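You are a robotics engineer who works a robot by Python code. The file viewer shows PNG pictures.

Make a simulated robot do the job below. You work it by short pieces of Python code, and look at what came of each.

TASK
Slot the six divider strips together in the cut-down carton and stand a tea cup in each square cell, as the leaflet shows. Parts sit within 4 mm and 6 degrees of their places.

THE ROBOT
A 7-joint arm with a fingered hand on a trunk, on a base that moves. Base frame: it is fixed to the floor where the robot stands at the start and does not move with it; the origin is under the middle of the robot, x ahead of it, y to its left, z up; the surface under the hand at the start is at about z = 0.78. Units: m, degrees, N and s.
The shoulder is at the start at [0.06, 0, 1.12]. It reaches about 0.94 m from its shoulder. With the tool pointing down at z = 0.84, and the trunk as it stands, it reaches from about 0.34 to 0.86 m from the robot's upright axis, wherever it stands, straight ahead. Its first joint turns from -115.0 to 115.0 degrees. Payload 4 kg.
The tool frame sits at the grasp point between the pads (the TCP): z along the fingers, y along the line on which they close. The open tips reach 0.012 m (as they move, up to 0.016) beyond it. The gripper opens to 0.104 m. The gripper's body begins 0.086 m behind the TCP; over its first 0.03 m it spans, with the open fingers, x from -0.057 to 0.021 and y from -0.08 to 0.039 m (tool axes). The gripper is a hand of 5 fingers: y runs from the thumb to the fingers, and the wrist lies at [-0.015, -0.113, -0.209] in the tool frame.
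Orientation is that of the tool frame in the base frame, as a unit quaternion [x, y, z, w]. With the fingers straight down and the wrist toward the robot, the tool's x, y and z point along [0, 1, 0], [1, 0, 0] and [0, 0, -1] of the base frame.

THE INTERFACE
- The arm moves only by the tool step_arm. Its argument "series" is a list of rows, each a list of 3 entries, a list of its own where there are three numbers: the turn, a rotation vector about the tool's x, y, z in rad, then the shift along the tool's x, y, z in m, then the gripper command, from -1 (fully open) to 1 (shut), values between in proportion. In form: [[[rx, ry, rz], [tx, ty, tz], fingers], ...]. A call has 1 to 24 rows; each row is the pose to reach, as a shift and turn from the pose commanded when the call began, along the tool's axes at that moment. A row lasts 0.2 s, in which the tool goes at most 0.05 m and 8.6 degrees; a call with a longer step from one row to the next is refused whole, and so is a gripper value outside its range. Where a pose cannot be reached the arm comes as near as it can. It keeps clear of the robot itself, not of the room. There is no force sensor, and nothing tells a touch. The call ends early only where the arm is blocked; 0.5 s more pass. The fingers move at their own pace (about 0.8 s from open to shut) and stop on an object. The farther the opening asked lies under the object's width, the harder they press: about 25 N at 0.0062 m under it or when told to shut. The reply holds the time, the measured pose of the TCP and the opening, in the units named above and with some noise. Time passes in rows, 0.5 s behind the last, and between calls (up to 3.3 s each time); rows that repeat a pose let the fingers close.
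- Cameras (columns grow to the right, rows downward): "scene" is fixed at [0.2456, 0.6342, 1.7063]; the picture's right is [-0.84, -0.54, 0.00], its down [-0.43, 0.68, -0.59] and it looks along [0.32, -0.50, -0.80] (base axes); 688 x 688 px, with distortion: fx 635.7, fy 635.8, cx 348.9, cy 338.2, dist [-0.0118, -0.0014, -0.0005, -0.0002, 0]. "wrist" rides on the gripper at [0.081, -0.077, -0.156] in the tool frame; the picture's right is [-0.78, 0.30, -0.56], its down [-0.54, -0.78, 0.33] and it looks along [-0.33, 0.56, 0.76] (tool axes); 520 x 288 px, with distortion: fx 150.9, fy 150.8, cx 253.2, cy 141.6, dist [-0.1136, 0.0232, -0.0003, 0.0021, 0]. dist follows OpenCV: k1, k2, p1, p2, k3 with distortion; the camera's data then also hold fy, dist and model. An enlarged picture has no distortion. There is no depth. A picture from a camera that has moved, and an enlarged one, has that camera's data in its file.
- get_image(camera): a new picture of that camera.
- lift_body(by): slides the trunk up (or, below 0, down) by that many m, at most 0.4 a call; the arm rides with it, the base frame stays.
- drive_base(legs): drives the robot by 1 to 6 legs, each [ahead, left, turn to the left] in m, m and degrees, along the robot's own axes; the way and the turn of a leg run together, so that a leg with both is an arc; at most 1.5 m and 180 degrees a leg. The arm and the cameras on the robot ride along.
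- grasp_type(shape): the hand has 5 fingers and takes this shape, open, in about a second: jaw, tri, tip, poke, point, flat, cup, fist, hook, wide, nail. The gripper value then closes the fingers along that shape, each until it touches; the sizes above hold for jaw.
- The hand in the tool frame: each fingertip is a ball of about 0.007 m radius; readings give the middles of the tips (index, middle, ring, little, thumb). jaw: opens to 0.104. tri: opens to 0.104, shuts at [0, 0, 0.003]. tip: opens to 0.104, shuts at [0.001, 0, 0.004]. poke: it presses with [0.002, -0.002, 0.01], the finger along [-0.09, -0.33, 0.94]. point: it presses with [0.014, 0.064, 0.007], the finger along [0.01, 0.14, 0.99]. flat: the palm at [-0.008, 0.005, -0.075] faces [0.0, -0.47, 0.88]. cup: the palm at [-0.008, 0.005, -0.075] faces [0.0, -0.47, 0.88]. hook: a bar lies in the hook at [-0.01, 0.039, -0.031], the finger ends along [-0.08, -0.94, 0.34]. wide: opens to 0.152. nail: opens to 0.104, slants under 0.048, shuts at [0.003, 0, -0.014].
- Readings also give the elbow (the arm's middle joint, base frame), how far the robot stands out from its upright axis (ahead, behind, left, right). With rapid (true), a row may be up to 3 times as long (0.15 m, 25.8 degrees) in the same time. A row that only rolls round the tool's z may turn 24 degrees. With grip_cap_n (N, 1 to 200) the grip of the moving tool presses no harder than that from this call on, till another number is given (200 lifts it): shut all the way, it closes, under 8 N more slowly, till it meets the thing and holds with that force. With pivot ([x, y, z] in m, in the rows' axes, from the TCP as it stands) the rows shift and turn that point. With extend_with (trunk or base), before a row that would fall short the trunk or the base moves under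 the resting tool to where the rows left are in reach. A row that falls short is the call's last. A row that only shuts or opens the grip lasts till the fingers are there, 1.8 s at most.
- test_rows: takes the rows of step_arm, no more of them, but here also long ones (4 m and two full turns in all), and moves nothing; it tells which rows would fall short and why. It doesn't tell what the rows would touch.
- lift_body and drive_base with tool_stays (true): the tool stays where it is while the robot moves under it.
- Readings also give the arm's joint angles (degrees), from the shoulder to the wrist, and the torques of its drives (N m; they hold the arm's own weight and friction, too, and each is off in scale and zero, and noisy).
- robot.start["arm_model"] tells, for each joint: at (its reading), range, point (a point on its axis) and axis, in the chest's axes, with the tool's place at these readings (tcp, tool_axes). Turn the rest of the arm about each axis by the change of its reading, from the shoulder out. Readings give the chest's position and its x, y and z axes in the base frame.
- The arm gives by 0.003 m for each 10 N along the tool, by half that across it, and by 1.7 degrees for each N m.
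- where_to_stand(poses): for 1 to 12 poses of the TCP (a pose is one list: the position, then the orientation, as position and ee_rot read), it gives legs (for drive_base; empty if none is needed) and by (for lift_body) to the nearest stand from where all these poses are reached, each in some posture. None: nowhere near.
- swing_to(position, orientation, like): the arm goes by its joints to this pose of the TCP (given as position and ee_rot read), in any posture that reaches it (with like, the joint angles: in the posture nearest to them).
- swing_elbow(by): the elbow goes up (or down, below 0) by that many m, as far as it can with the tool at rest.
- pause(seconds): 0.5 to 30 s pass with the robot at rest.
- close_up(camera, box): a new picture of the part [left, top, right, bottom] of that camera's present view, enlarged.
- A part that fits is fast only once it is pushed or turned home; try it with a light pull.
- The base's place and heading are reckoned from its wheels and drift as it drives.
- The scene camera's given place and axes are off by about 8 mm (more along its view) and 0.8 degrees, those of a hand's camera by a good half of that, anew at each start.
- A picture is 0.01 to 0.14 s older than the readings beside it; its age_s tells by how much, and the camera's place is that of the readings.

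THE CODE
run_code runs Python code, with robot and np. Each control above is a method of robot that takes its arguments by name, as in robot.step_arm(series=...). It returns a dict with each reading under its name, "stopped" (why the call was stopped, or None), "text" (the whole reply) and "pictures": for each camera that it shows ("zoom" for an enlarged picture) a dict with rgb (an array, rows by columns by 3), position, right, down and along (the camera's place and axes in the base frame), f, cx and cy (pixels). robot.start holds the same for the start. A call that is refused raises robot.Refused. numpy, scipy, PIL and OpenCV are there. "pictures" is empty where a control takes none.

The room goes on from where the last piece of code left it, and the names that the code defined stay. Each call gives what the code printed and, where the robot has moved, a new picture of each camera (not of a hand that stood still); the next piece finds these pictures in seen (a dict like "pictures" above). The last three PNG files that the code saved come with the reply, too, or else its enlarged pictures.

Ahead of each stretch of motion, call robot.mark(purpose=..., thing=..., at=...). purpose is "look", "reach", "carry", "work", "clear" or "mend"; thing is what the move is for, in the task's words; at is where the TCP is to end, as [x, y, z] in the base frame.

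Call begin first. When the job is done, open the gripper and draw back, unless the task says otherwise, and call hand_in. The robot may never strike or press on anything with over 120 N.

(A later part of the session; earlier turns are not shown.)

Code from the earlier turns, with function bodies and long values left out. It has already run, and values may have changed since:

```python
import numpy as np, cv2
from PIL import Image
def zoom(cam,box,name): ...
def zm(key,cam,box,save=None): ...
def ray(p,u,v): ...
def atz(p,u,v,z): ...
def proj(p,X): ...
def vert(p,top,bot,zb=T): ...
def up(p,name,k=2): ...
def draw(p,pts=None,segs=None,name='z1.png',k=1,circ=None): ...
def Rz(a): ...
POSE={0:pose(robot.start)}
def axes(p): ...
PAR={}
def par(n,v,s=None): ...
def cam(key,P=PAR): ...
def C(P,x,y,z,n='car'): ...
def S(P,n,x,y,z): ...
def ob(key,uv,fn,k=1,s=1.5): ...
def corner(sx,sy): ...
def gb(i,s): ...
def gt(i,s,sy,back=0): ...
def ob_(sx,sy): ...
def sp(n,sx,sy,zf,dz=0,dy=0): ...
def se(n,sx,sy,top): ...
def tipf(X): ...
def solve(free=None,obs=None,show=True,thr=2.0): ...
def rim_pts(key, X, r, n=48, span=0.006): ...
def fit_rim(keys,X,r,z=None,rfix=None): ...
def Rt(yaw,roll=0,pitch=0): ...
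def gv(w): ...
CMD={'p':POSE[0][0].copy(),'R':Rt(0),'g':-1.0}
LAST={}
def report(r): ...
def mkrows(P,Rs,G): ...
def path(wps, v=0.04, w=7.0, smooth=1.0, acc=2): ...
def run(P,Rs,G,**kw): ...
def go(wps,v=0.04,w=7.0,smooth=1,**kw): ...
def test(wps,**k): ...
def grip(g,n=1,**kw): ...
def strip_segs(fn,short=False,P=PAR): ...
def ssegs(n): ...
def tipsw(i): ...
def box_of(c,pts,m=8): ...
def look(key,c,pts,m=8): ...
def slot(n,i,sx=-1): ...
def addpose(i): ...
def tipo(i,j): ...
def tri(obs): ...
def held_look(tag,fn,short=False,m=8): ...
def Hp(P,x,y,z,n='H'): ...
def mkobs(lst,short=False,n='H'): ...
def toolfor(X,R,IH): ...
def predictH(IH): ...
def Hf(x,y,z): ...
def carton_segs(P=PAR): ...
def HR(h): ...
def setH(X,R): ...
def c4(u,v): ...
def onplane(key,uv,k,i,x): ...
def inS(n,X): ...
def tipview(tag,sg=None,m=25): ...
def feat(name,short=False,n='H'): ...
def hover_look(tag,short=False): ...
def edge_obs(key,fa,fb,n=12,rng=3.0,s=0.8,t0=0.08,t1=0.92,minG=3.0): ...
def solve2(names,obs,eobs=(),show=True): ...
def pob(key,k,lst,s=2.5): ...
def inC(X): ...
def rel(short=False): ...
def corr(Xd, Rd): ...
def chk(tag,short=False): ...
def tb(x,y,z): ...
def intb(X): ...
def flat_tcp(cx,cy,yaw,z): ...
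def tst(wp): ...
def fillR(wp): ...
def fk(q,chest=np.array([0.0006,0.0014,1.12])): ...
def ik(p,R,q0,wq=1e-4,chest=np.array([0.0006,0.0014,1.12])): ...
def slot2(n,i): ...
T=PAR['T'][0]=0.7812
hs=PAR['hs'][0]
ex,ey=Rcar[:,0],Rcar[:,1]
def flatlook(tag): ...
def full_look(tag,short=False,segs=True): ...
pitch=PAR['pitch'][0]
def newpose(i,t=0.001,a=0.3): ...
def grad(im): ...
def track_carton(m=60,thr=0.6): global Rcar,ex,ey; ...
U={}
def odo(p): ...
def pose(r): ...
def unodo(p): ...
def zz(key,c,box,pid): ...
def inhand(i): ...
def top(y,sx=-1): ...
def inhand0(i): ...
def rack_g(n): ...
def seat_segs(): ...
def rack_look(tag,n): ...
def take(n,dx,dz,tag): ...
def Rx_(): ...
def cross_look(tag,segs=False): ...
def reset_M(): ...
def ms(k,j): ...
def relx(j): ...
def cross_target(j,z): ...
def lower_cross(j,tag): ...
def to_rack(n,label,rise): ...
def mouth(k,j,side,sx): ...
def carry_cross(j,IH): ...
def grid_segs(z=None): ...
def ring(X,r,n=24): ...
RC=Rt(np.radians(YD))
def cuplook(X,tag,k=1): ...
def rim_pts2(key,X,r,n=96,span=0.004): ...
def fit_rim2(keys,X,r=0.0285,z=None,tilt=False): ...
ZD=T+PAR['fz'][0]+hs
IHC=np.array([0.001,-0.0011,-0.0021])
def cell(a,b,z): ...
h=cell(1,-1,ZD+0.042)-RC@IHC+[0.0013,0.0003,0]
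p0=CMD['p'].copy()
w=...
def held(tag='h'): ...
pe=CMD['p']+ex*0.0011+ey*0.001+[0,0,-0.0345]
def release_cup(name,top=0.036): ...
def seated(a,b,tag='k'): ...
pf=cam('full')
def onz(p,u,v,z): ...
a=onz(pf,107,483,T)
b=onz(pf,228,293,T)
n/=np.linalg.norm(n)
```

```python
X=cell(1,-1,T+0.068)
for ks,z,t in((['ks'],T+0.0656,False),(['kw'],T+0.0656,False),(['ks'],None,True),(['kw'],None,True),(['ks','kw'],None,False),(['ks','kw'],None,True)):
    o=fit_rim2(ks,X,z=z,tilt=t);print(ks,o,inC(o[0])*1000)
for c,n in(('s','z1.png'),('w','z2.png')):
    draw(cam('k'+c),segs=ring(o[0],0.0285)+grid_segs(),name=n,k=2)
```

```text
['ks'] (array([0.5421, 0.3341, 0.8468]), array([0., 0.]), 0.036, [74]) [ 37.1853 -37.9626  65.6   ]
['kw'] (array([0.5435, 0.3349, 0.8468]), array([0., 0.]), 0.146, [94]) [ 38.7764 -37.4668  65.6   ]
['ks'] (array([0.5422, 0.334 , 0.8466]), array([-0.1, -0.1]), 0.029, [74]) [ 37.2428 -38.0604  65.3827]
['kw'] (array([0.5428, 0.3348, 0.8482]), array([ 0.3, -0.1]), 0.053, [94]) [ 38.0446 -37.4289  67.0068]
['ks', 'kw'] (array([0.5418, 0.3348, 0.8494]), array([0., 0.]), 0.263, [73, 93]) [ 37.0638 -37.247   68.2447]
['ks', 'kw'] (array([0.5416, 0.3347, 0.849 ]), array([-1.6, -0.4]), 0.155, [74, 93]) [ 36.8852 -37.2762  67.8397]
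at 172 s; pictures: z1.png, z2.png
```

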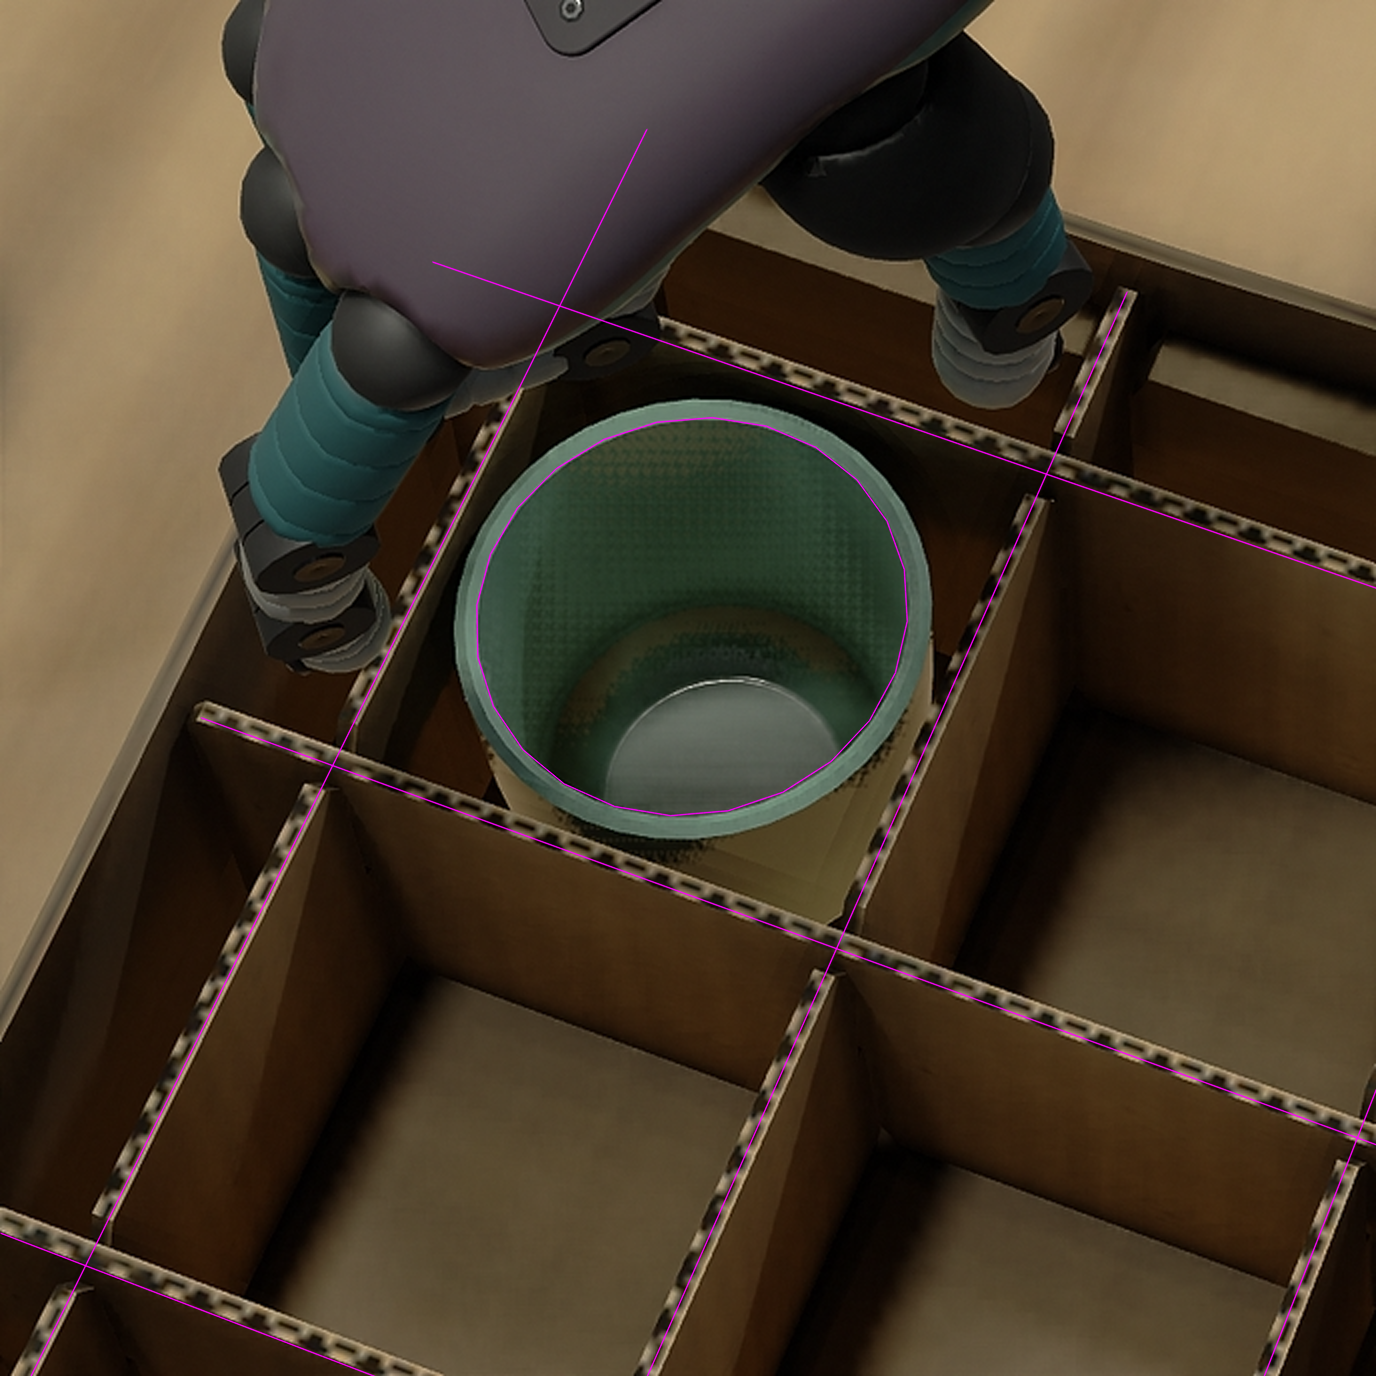

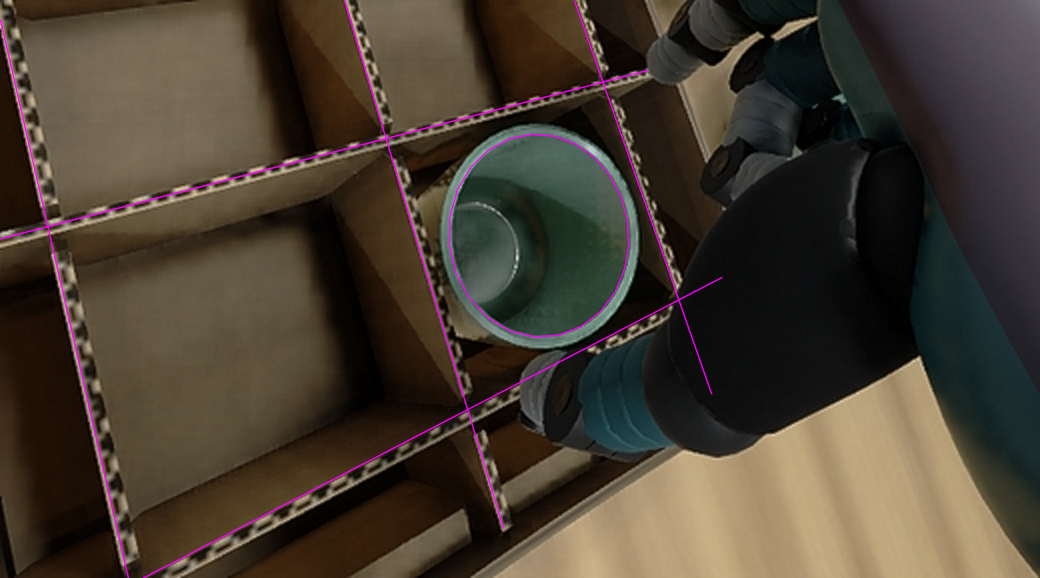

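```python
track_carton(thr=0.75)
def fetch(X,name,R=RC,pre=None,depth=0.0058,bias=np.array([0.0013,0.0,0]),v=0.04):
    g=X-R@np.array([-0.0005,-0.0012,0.0039-depth])+bias
    robot.mark(purpose='reach',thing=name,at=g.tolist())
    w=(pre or [])+[(g+[0,0,0.055]+(CMD['p']-g)*[1,1,0]/np.linalg.norm((CMD['p']-g)[:2])*0.025,R,gv(0.083)),(g+[0,0,0.03],None,None,0.025),(g,None,None,0.015)]
    P,Rs,G=path(w,v=v)
    P=list(P)+[g,g];Rs=list(Rs)+[R,R];G=list(G)+[gv(0.072),1.0]
    print(len(P),robot.test_rows(series=mkrows(P[:24],Rs[:24],G[:24]))['text'][:200])
    return run(P,Rs,G,grip_cap_n=6)
r=fetch(U[2],'second tea cup')
IHC=np.array([0,-0.0012,-0.002])
X=held()
```

```text
cA [ 57.9 -30.8] 0.34 | cB [ 16.9 -13.7] 0.94 | cC [24.1 -8.1] 0.98 | cC [ 25.  -10.2] 0.96 | cD [ 26.7 -15.2] 0.97 | cD [ 24.  -11.1] 0.75 | 
carton shift from start mm/deg [-2.7733 -3.3818] 0.3364939010633403 5
11 every row is in reach
fingertips at the last pose, as now bent (base frame): [[0.718, 0.403, 0.836], [0.699, 0.358, 0.887], [0.711, 0.347, 0.896], [0.72, 0.34, 0.903], [0.669, 0.328, 0.837]]
id 79 t 176.9 pos [0.7006 0.3625 0.8415] err mm [1.5825 0.1956 1.7168] rot err [-0.2194  0.0657  0.0998] gap 0.0555 stopped None
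 tips [[-0.0007, 0.033, 0.0035], [-0.0096, -0.0036, -0.0531], [-0.0243, -0.007, -0.0601], [-0.0365, -0.0082, -0.0659], [0.0, -0.0375, 0.0034]] 
 q [-51.8, 64.1, -13.9, 66.6, 55.3, 20.5, -55.0] tq [0.14, -24.7, -1.58, -6.97, 0.35, -0.54, 0.0]
both (array([0.6984, 0.3595, 0.84  ]), array([-0.1,  0.9]), 0.136, [40, 43]) in tool [ 0.1847 -3.7088  1.5551] in carton [195.4843 -44.6915  58.7589]
s (array([0.6966, 0.3606, 0.8435]), array([0., 0.]), 0.041, [42]) in tool [ 2.3595 -3.7531 -1.9929] in carton [193.9189 -43.1756  62.3046]
w (array([0.6977, 0.3588, 0.8435]), array([0., 0.]), 0.061, [43]) in tool [ 0.4502 -4.6998 -1.9871] in carton [194.6035 -45.1938  62.3046]
tips in carton [222.0124 -19.314   56.6744] [171.7656 -68.7698  57.0437]
at 177 s; pictures: scene, wrist, z1.png, z2.png
```

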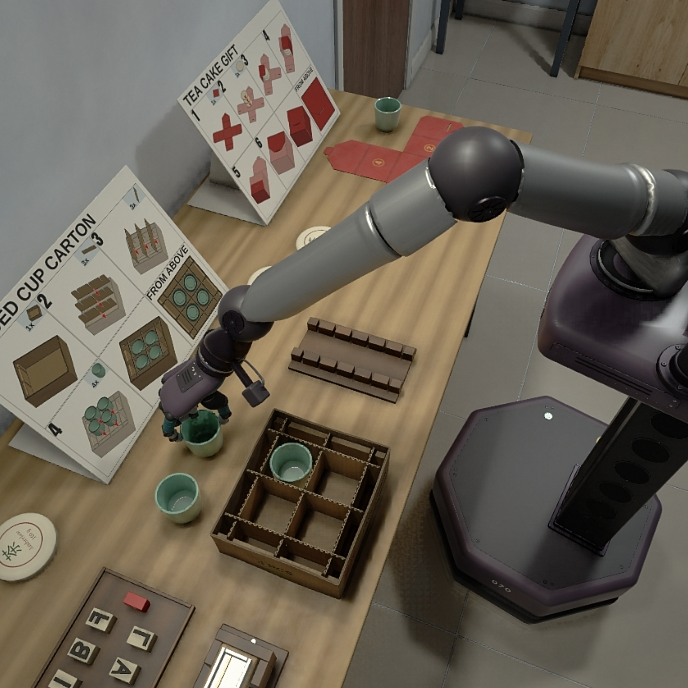

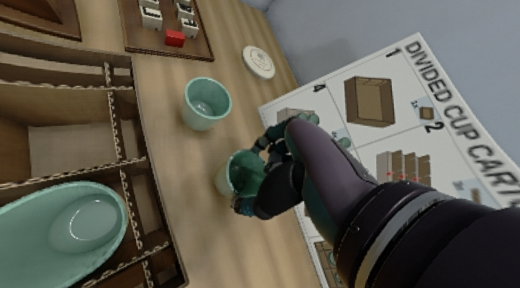

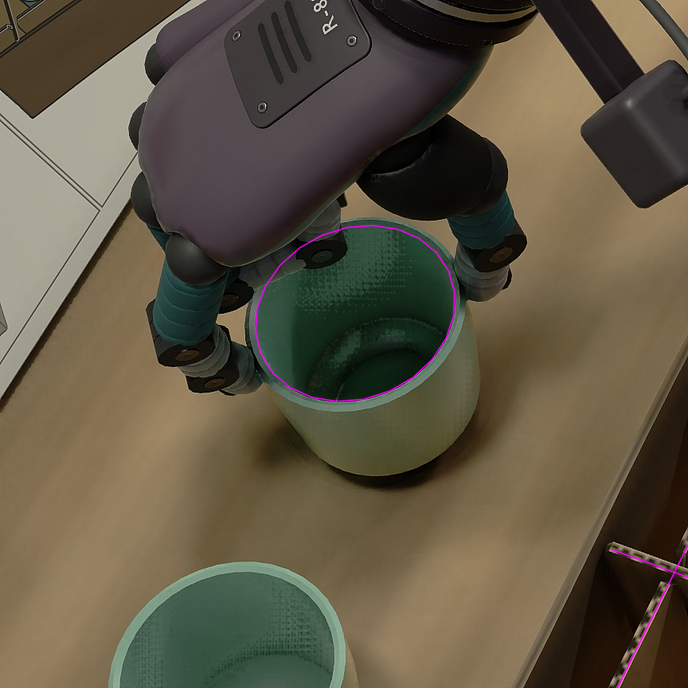

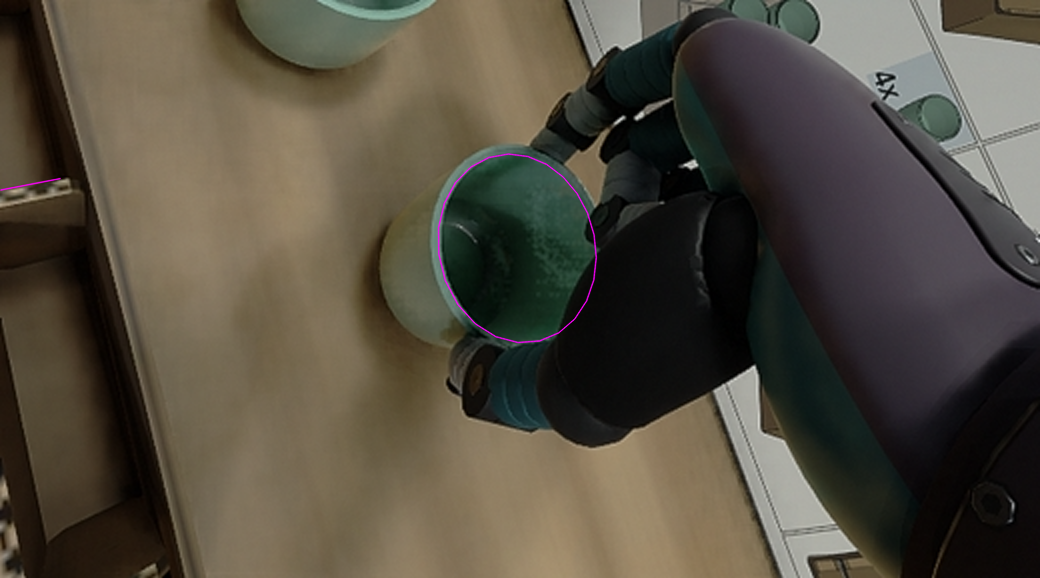

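```python
def tipzoom():
    tw=tipsw(LAST['id']);ims=[]
    for c in('wrist','scene'):
        row=[]
        for i in(0,4):
            look('t',c,[tw[i]+[a,b,cc] for a in(-.018,.018) for b in(-.018,.018) for cc in(-.012,.02)],2)
            draw(cam('t'),circ=[(tw[i],.007)],name='z3.png')
            im=np.array(Image.open('z3.png'));row.append(cv2.resize(im,(688,int(688*im.shape[0]/im.shape[1]))))
        ims.append(np.hstack(row))
    Image.fromarray(np.vstack(ims)).save('z3.png')
tipzoom()
p,R=POSE[LAST['id']]
for ks,z,t in((['hs'],0.8416,False),(['hw'],0.8416,False),(['hw'],None,False),(['hw'],None,True),(['hs'],None,True)):
    o=fit_rim2(ks,X,z=z,tilt=t);print(ks,o,R.T@(o[0]-p)*1000)
```

```text
['hs'] (array([0.6975, 0.3601, 0.8416]), array([0., 0.]), 0.04, [42]) [ 1.2953 -3.7087 -0.0873]
['hw'] (array([0.6985, 0.3591, 0.8416]), array([0., 0.]), 0.056, [43]) [-0.1146 -3.9501 -0.0847]
['hw'] (array([0.6983, 0.359 , 0.8421]), array([0., 0.]), 0.061, [43]) [ 0.0321 -4.1479 -0.5887]
['hw'] (array([0.6988, 0.3593, 0.8402]), array([ 1.8, -1.3]), 0.05, [43]) [-0.2415 -3.6155  1.2944]
['hs'] (array([0.6974, 0.3601, 0.8417]), array([0.3, 0.1]), 0.03, [41]) [ 1.392  -3.7335 -0.1769]
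at 177 s; pictures: z3.png
```

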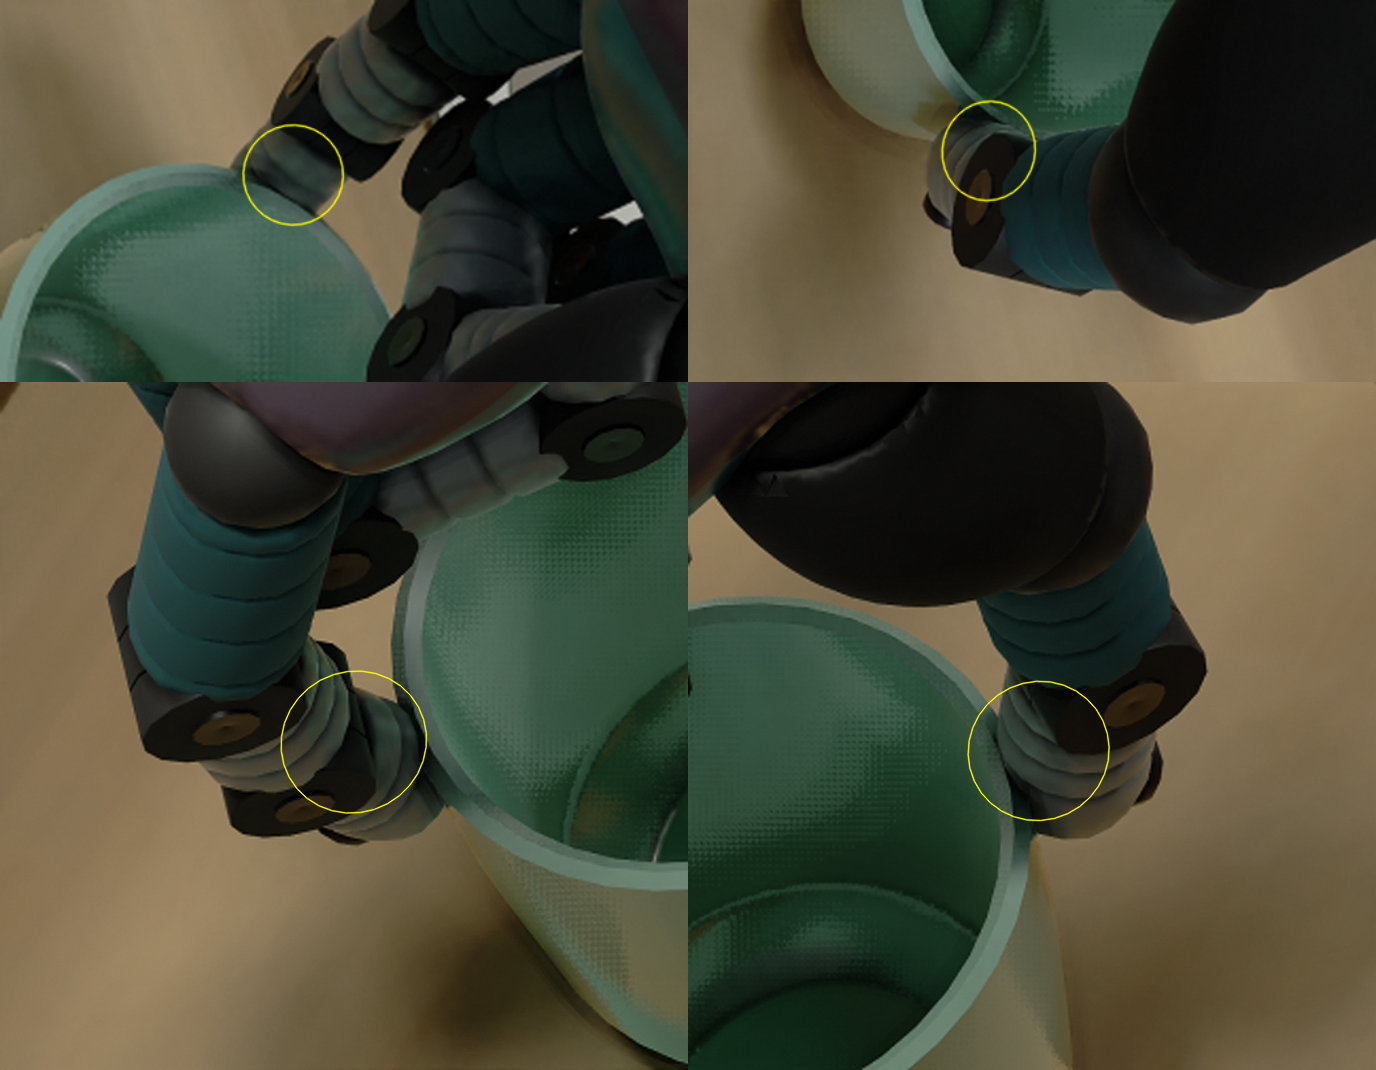

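```python
IHC=np.array([0.0007,-0.0035,0.0])
def carry(a,b,name,R=RC,bias=np.array([0.0012,0.0008,0]),zt=0.94):
    h=cell(a,b,ZD+0.042)-R@IHC+bias
    robot.mark(purpose='carry',thing=name+' to its cell',at=[h[0],h[1],0.858])
    p0=CMD['p'].copy();d=(h-p0)[:2]/np.linalg.norm((h-p0)[:2])
    w=[(p0+[0,0,0.012],None,None,0.008),(np.r_[p0[:2]+d*0.02,zt-0.015],R,None,0.025),(np.r_[p0[:2]+d*0.06,zt],None,None,0.03),(np.r_[h[:2],zt-0.002],None,None,0.03),(np.r_[h[:2],0.92],None,None,0.012),(h,None,None,0.012)]
    t=test(w);print(t[:150])
    if t.startswith('every'): return go(w)
r=carry(1,1,'second tea cup')
X=held()
```

```text
every row is in reach
fingertips at the last pose, as now bent (base frame): [[0.542, 0.44, 0.89], [0.529, 0.404, 0.947], [0.54, 0.393, 0.954], [0.55,
id 80 t 180.5 pos [0.5285 0.4082 0.894 ] err mm [-0.7588 -0.7072 -0.0293] rot err [-0.2194  0.0657  0.0998] gap 0.0563 stopped None
 tips [[-0.0007, 0.033, 0.0035], [-0.0098, -0.0035, -0.0591], [-0.0248, -0.0056, -0.0653], [-0.0369, -0.0058, -0.0701], [0.0013, -0.038, 0.0031]] 
 q [-75.3, 50.7, -20.8, 85.7, 50.9, 12.8, -36.8] tq [0.59, -20.87, -2.16, -6.49, 0.3, -0.82, -0.06]
both (array([0.525 , 0.4056, 0.8976]), array([ 1.5, -0.2]), 0.077, [32, 49]) in tool [ 1.5263 -4.0675 -3.63  ] in carton [ 35.0107  35.7254 116.4438]
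s (array([0.5262, 0.4047, 0.894 ]), array([0., 0.]), 0.038, [32]) in tool [-0.0657 -4.1679  0.0034] in carton [ 36.0609  34.518  112.8126]
w (array([0.5271, 0.4064, 0.894 ]), array([0., 0.]), 0.132, [51]) in tool [ 0.1715 -2.2091 -0.0043] in carton [ 37.2752  36.0732 112.8126]
tips in carton [ 62.7326  60.392  109.1744] [ 11.2125  11.5004 109.8442]
at 181 s; pictures: scene, wrist, z1.png, z2.png
```

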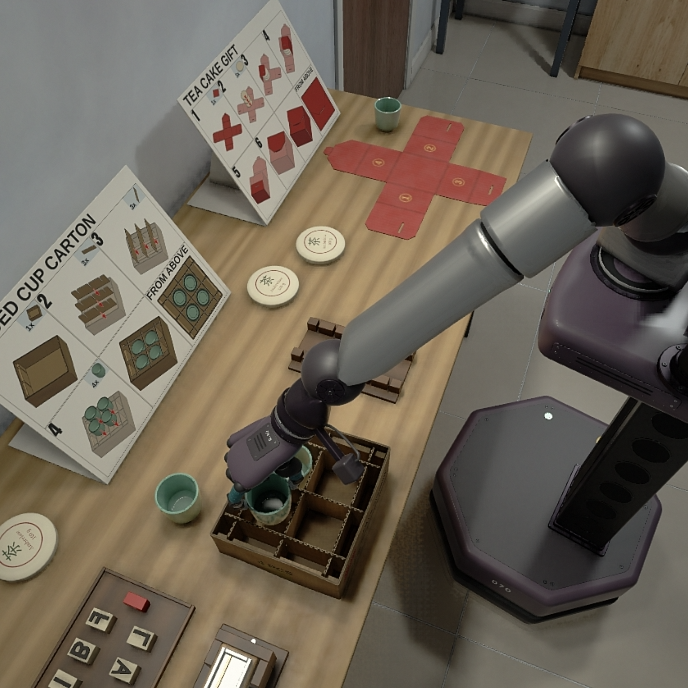

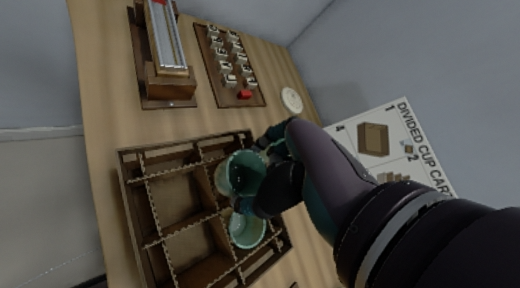

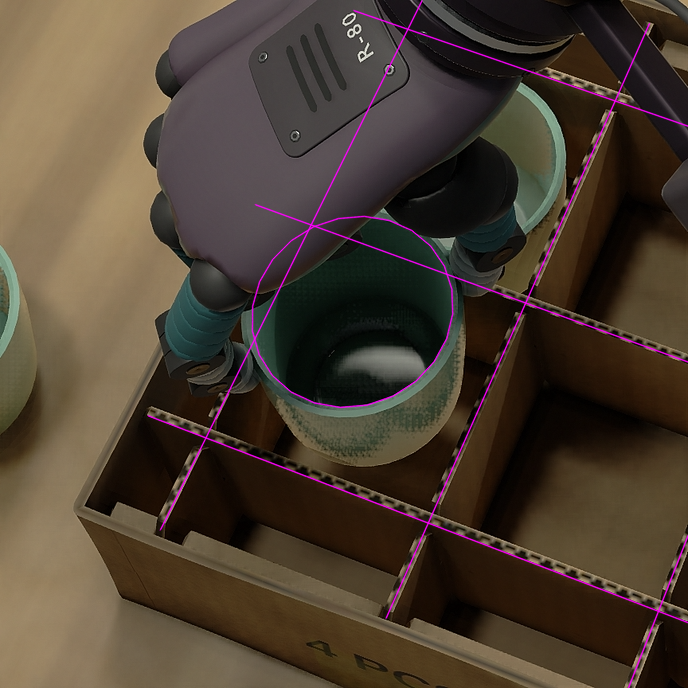

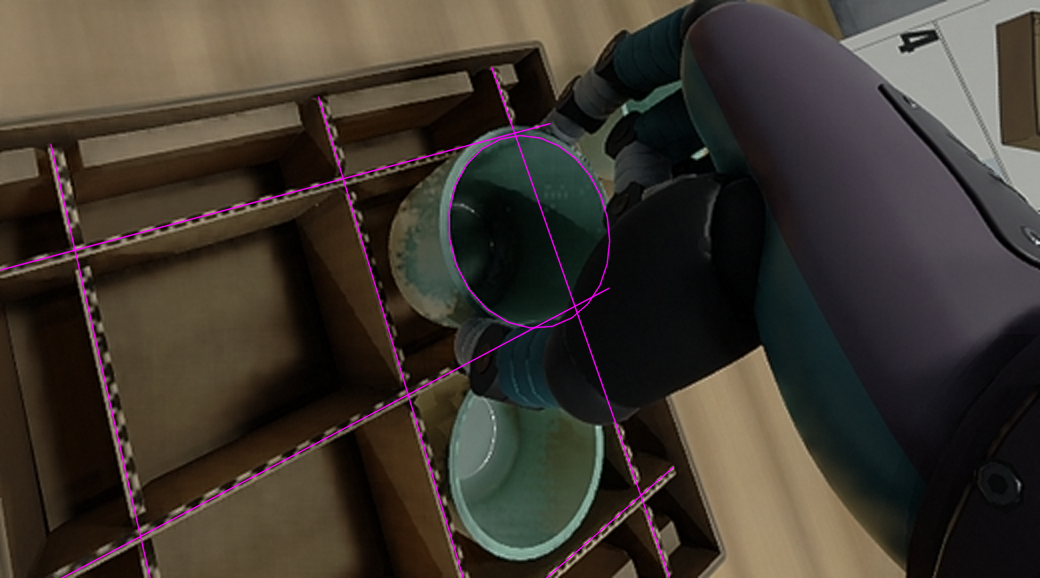

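```python
def lower(dx,dy,ztip=0.0728):
    tw=tipsw(LAST['id']);dz=ztip-((tw[0,2]+tw[4,2])/2-T)
    pe=CMD['p']+ex*dx+ey*dy+[0,0,dz]
    return go([(CMD['p']+ex*dx+ey*dy+[0,0,-0.015],None,None,0.012),(pe,None,None,0.008)])
r=lower(-0.0006,0.0003)
tw=tipsw(LAST['id']);print('tips in carton',inC(tw[0])*1000,inC(tw[4])*1000)
if not r['stopped'] and max(tw[0,2],tw[4,2])-T<0.076:
    r=release_cup('second tea cup')
    seated(1,1)
    X=cell(1,1,T+0.0656)
    for ks,z,t in((['ks'],T+0.0656,True),(['kw'],None,True)):
        o=fit_rim2(ks,X,z=z,tilt=t);print(ks,o,inC(o[0])*1000)
else: X=held()
```

```text
id 81 t 182.0 pos [0.5266 0.4088 0.8573] err mm [-2.0096 -0.2767 -0.0201] rot err [-0.3293  0.0986  0.2096] gap 0.0563 stopped None
 tips [[-0.0007, 0.033, 0.0035], [-0.0098, -0.0035, -0.0591], [-0.0248, -0.0056, -0.0653], [-0.0369, -0.0058, -0.0701], [0.0013, -0.038, 0.0031]] 
 q [-71.2, 54.1, -14.6, 85.0, 51.5, 7.8, -39.9] tq [0.13, -21.62, -1.34, -6.48, 0.22, -0.73, -0.01]
tips in carton [60.9478 61.4065 72.4114] [ 9.5222 12.4175 73.2164]
id 82 t 183.8 pos [0.5258 0.4087 0.8942] err mm [-2.8098 -0.3757  0.8799] rot err [-0.3294  0.0987 -0.0428] gap 0.0774 stopped None
 tips [[-0.0001, 0.0443, 0.0042], [-0.0085, -0.0036, -0.0481], [-0.0242, -0.0062, -0.0578], [-0.036, -0.0079, -0.0643], [0.0003, -0.0461, 0.003]] 
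 q [-75.5, 50.8, -21.0, 85.8, 51.6, 12.7, -37.4] tq [-0.51, -21.27, -2.76, -6.51, 0.11, -0.52, 0.0]
['ks'] (array([0.5242, 0.4065, 0.8468]), array([-0.1, -0.2]), 0.017, [76]) [34.4237 36.7302 65.6   ]
['kw'] (array([0.5257, 0.407 , 0.8471]), array([-0.3, -0.1]), 0.046, [87]) [35.9699 36.8845 65.9089]
at 184 s; pictures: scene, wrist, z1.png, z2.png
```

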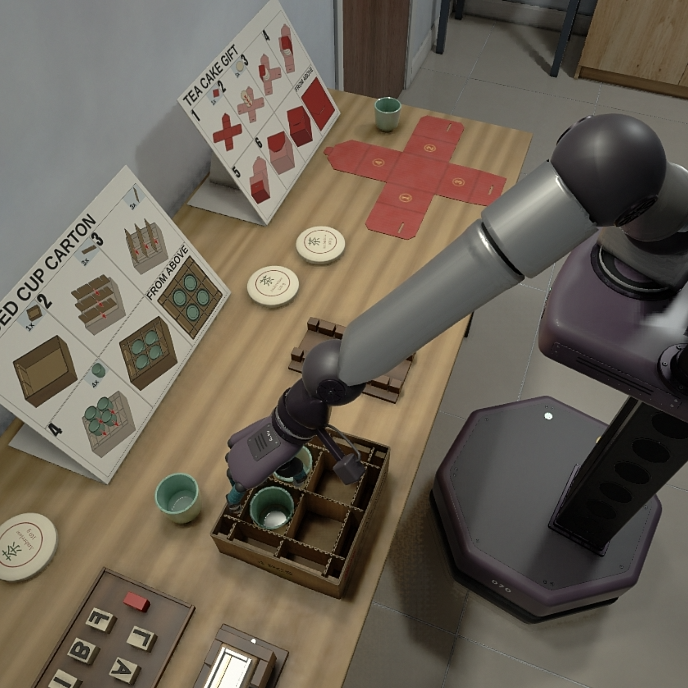

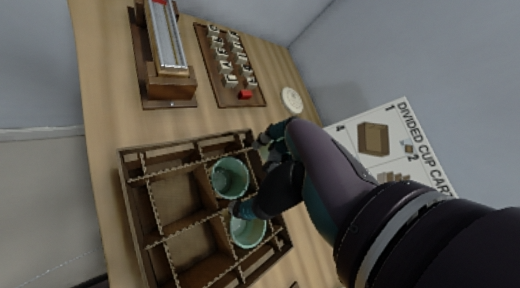

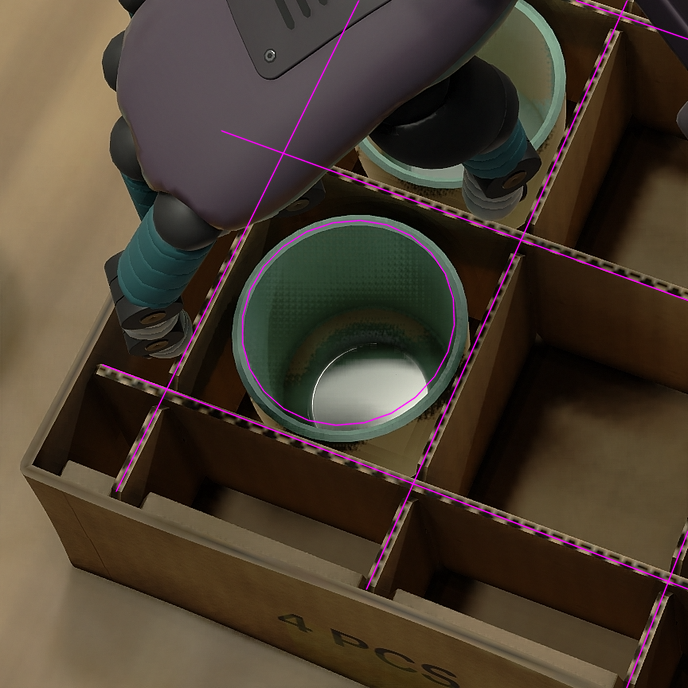

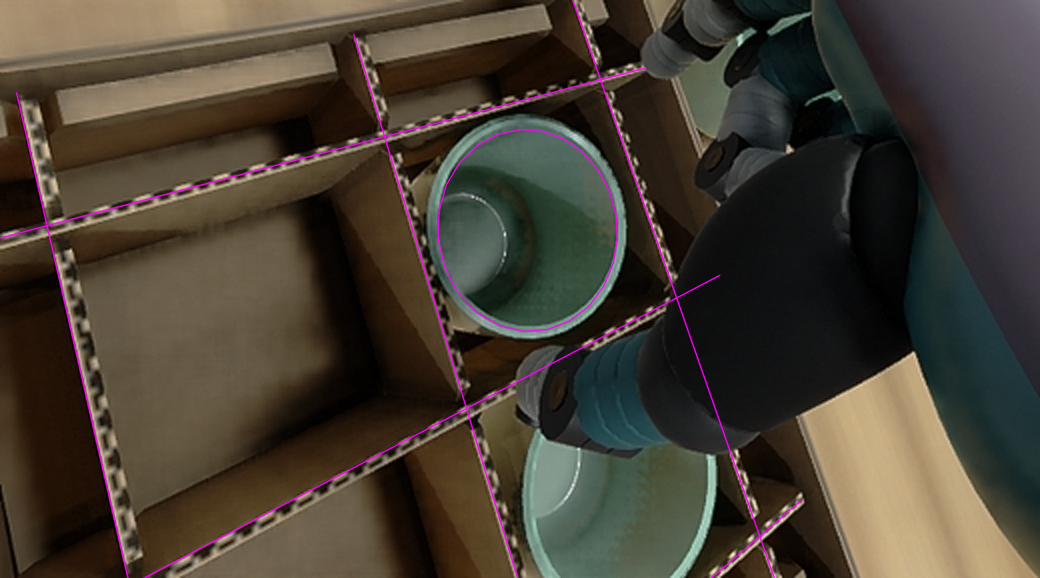

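```python
def fetch(X,name,R=RC,pre=None,depth=0.0058,bias=np.array([0.0,0.0,0]),v=0.04):
    g=X-R@np.array([-0.0005,-0.0015,0.0039-depth])+bias
    w=(pre or [])+[(g+[0,0,0.055]+(CMD['p']-g)*[1,1,0]/np.linalg.norm((CMD['p']-g)[:2])*0.025,R,gv(0.083)),(g+[0,0,0.03],None,None,0.025),(g,None,None,0.015)]
    P,Rs,G=path(w,v=v)
    P=list(P)+[g,g];Rs=list(Rs)+[R,R];G=list(G)+[gv(0.072),1.0]
    t=robot.test_rows(series=mkrows(P[:24],Rs[:24],G[:24]))['text'];print(len(P),t[:300])
    if not t.startswith('every'): return None
    robot.mark(purpose='reach',thing=name,at=g.tolist())
    return run(P,Rs,G,grip_cap_n=6)
r=fetch(U[3],'third tea cup',depth=0.006)
if r:
    p,R=POSE[LAST['id']]
    IHC=np.array([0,-0.002,p[2]-0.8416])
    X=held();tipzoom()
```

```text
11 every row is in reach
fingertips at the last pose, as now bent (base frame): [[0.675, 0.504, 0.836], [0.656, 0.459, 0.888], [0.668, 0.448, 0.898], [0.677, 0.441, 0.904], [0.626, 0.429, 0.837]]
id 83 t 188.2 pos [0.6538 0.4637 0.8387] err mm [-2.1753  0.263  -0.8475] rot err [-0.3294  0.0987 -0.0428] gap 0.0567 stopped None
 tips [[-0.0007, 0.0361, 0.0042], [-0.0092, -0.0038, -0.0496], [-0.0242, -0.0062, -0.0578], [-0.036, -0.0079, -0.0643], [0.0, -0.0359, 0.0026]] 
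 q [-64.7, 73.5, -26.5, 50.9, 50.4, 26.6, -31.7] tq [-0.16, -25.9, -2.79, -7.12, 0.35, -0.83, -0.06]
both (array([0.6557, 0.4606, 0.8452]), array([-2.2,  1.3]), 0.153, [37, 35]) in tool [-3.2775 -1.6828 -6.5052] in carton [174.1341  62.9826  64.0204]
s (array([0.656 , 0.4618, 0.8416]), array([0., 0.]), 0.046, [39]) in tool [-2.8723 -0.4193 -2.9042] in carton [174.7313  64.1432  60.4114]
w (array([0.657 , 0.461 , 0.8416]), array([0., 0.]), 0.074, [34]) in tool [-4.2074 -0.5514 -2.9011] in carton [175.5814  63.1053  60.4114]
tips in carton [199.0111  91.4524  53.0937] [147.585   41.0704  55.1065]
at 188 s; pictures: scene, wrist, z1.png, z2.png, z3.png
```

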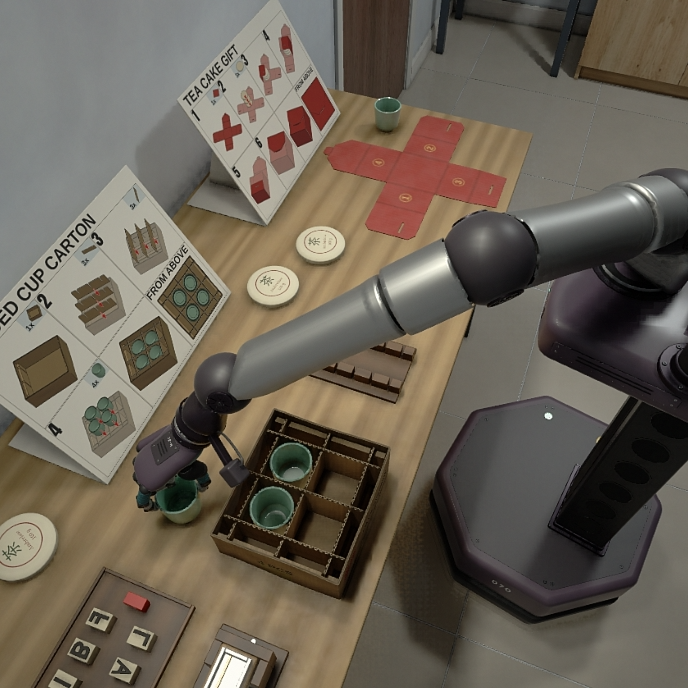

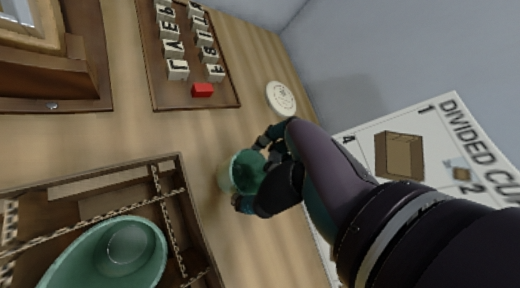

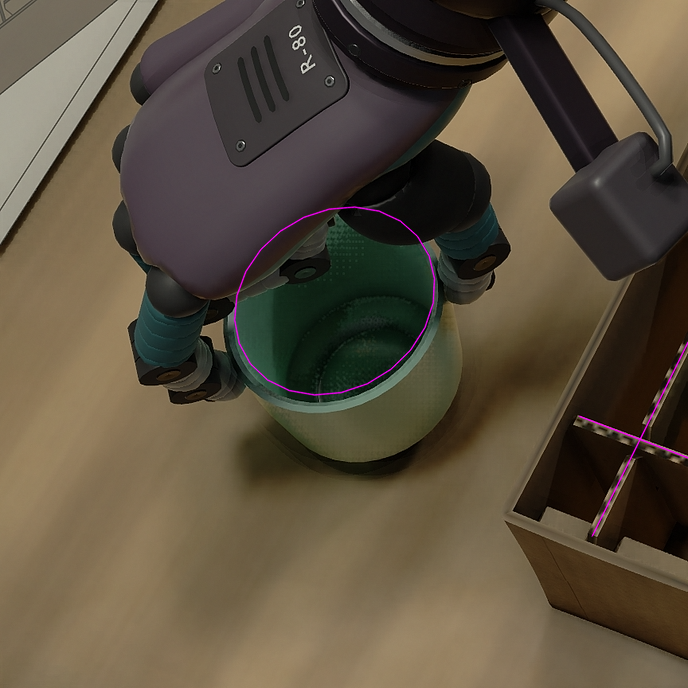

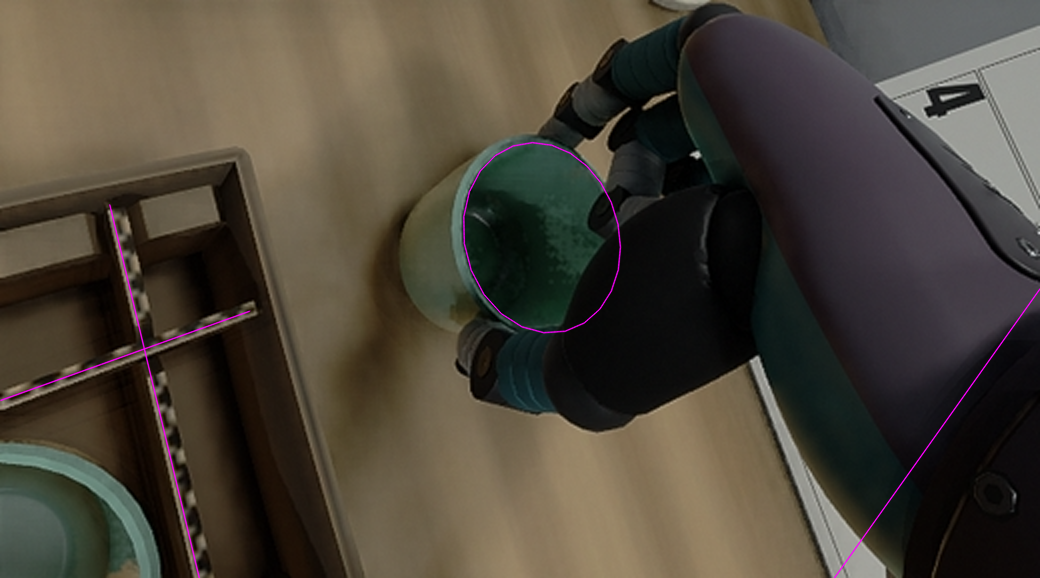

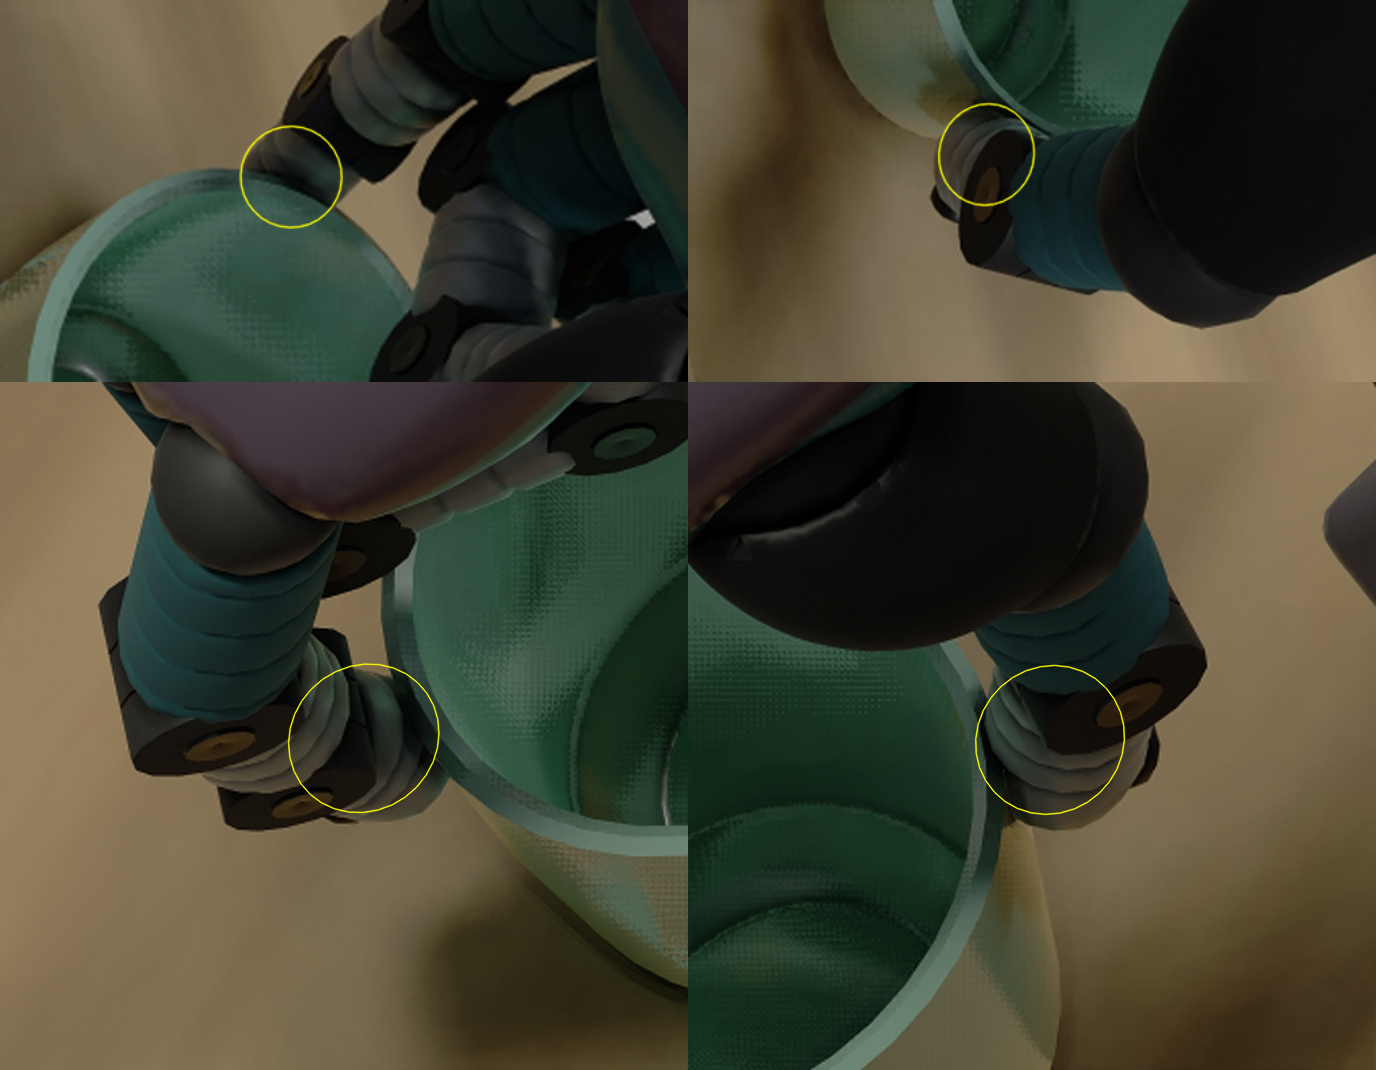

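```python
IHC=np.array([-0.0036,-0.0005,-0.0029])
r=carry(-1,1,'third tea cup')
X=held()
```

```text
every row is in reach
fingertips at the last pose, as now bent (base frame): [[0.469, 0.428, 0.887], [0.455, 0.389, 0.941], [0.466, 0.378, 0.949], [0.
id 84 t 192.0 pos [0.4518 0.3932 0.8924] err mm [-2.5454 -1.136   1.2707] rot err [-0.2524 -0.044   0.2096] gap 0.0558 stopped None
 tips [[0.0005, 0.0356, 0.0042], [-0.0093, -0.0034, -0.0581], [-0.0245, -0.0049, -0.0662], [-0.0373, -0.0065, -0.071], [0.0, -0.0359, 0.0026]] 
 q [-82.9, 45.9, -19.7, 96.0, 49.1, 5.5, -31.1] tq [0.25, -19.12, -2.1, -6.19, 0.17, -0.85, -0.04]
both (array([0.4551, 0.3916, 0.8977]), array([ 2.5, -0.7]), 0.168, [36, 46]) in tool [-3.6453  0.4105 -5.2645] in carton [-36.2363  36.1255 116.4742]
s (array([0.4559, 0.3907, 0.8953]), array([0., 0.]), 0.042, [37]) in tool [-4.7366  0.1259 -2.8986] in carton [-35.6624  35.1443 114.1126]
w (array([0.4569, 0.3921, 0.8953]), array([0., 0.]), 0.215, [46]) in tool [-4.8661  1.8215 -2.9037] in carton [-34.3762  36.2567 114.1126]
tips in carton [-14.395   63.9825 106.8822] [-64.3997  12.8823 108.7173]
at 192 s; pictures: scene, wrist, z1.png, z2.png
```

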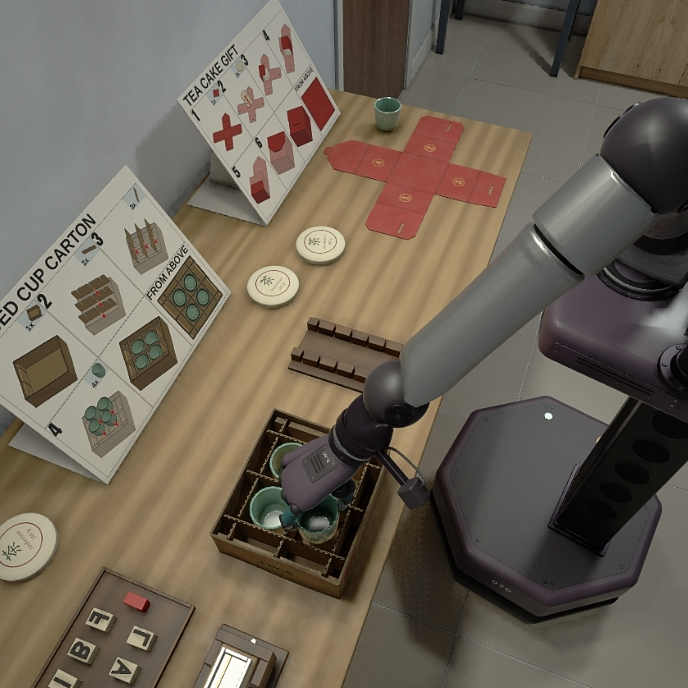

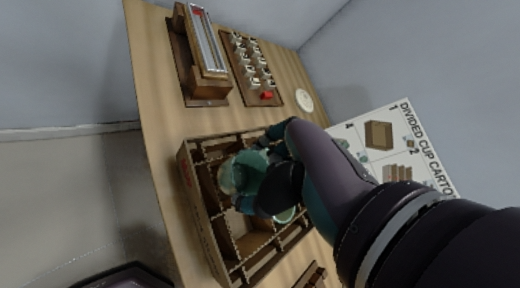

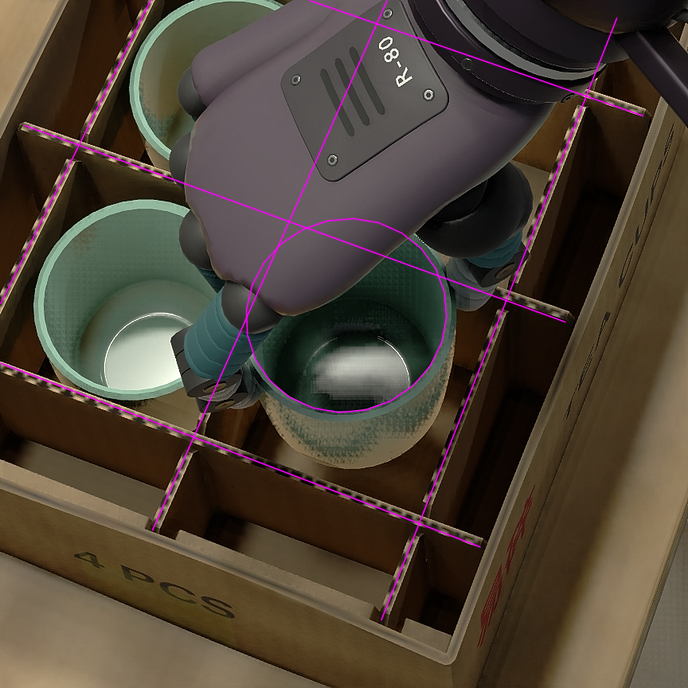

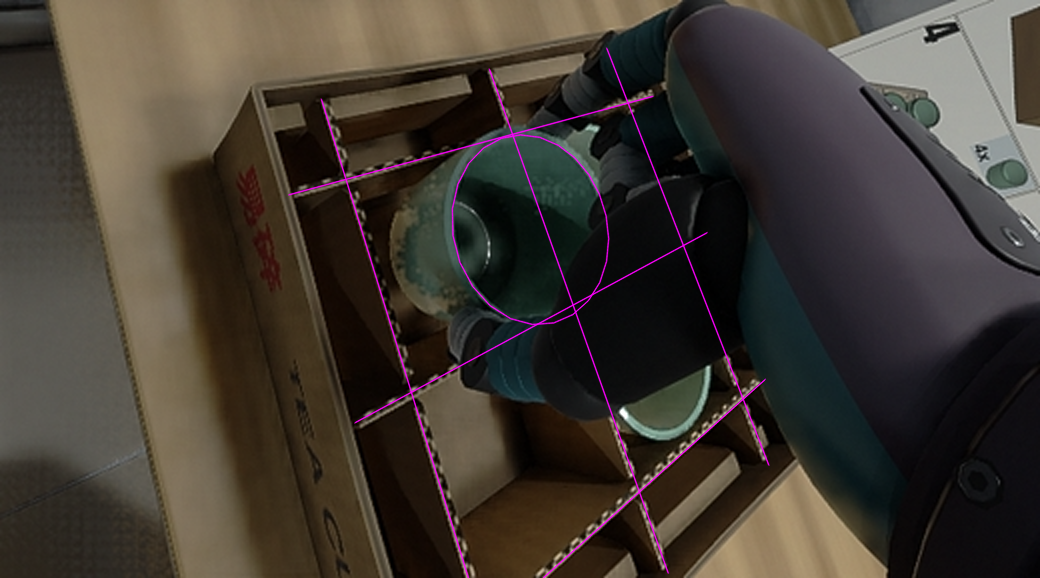

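```python
r=lower(0.0006,-0.0008,ztip=0.0755)
tw=tipsw(LAST['id']);print('tips in carton',inC(tw[0])*1000,inC(tw[4])*1000)
if not r['stopped'] and max(tw[0,2],tw[4,2])-T<0.079:
    r=release_cup('third tea cup')
    seated(-1,1)
    X=cell(-1,1,T+0.0656)
    for ks,z,t in((['ks'],T+0.0656,True),(['kw'],None,True)):
        o=fit_rim2(ks,X,z=z,tilt=t);print(ks,o,inC(o[0])*1000)
else: X=held()
```

```text
id 85 t 193.6 pos [0.4536 0.394  0.8621] err mm [-1.4942  0.3233  3.2704] rot err [-0.1866  0.1755  0.0998] gap 0.0556 stopped None
 tips [[0.0005, 0.0356, 0.0042], [-0.0093, -0.0034, -0.0581], [-0.0245, -0.0049, -0.0662], [-0.0373, -0.0065, -0.071], [0.0, -0.0359, 0.0026]] 
 q [-78.0, 48.8, -13.2, 95.4, 48.4, 1.1, -32.7] tq [-0.3, -14.65, -1.38, -3.4, 0.06, -0.24, -0.08]
tips in carton [-12.4356  64.3587  76.5437] [-62.5319  13.3513  78.4581]
id 86 t 195.8 pos [0.4538 0.3936 0.8958] err mm [-1.2947 -0.077   0.9704] rot err [-0.1427 -0.0769 -0.0428] gap 0.0737 stopped None
 tips [[0.0001, 0.0442, 0.0036], [-0.0089, -0.0036, -0.0467], [-0.0246, -0.0069, -0.0559], [-0.0364, -0.008, -0.0624], [-0.0002, -0.0456, 0.003]] 
 q [-83.8, 45.6, -20.9, 96.2, 51.3, 6.2, -32.9] tq [0.55, -18.62, -2.18, -5.33, 0.06, -0.79, -0.05]
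['ks'] (array([0.4527, 0.3924, 0.8468]), array([ 0.6, -0.2]), 0.032, [66]) [-38.4377  37.3997  65.6   ]
['kw'] (array([0.4541, 0.3934, 0.8481]), array([0.7, 0. ]), 0.061, [81]) [-36.9036  38.1346  66.9418]
at 196 s; pictures: scene, wrist, z1.png, z2.png
```

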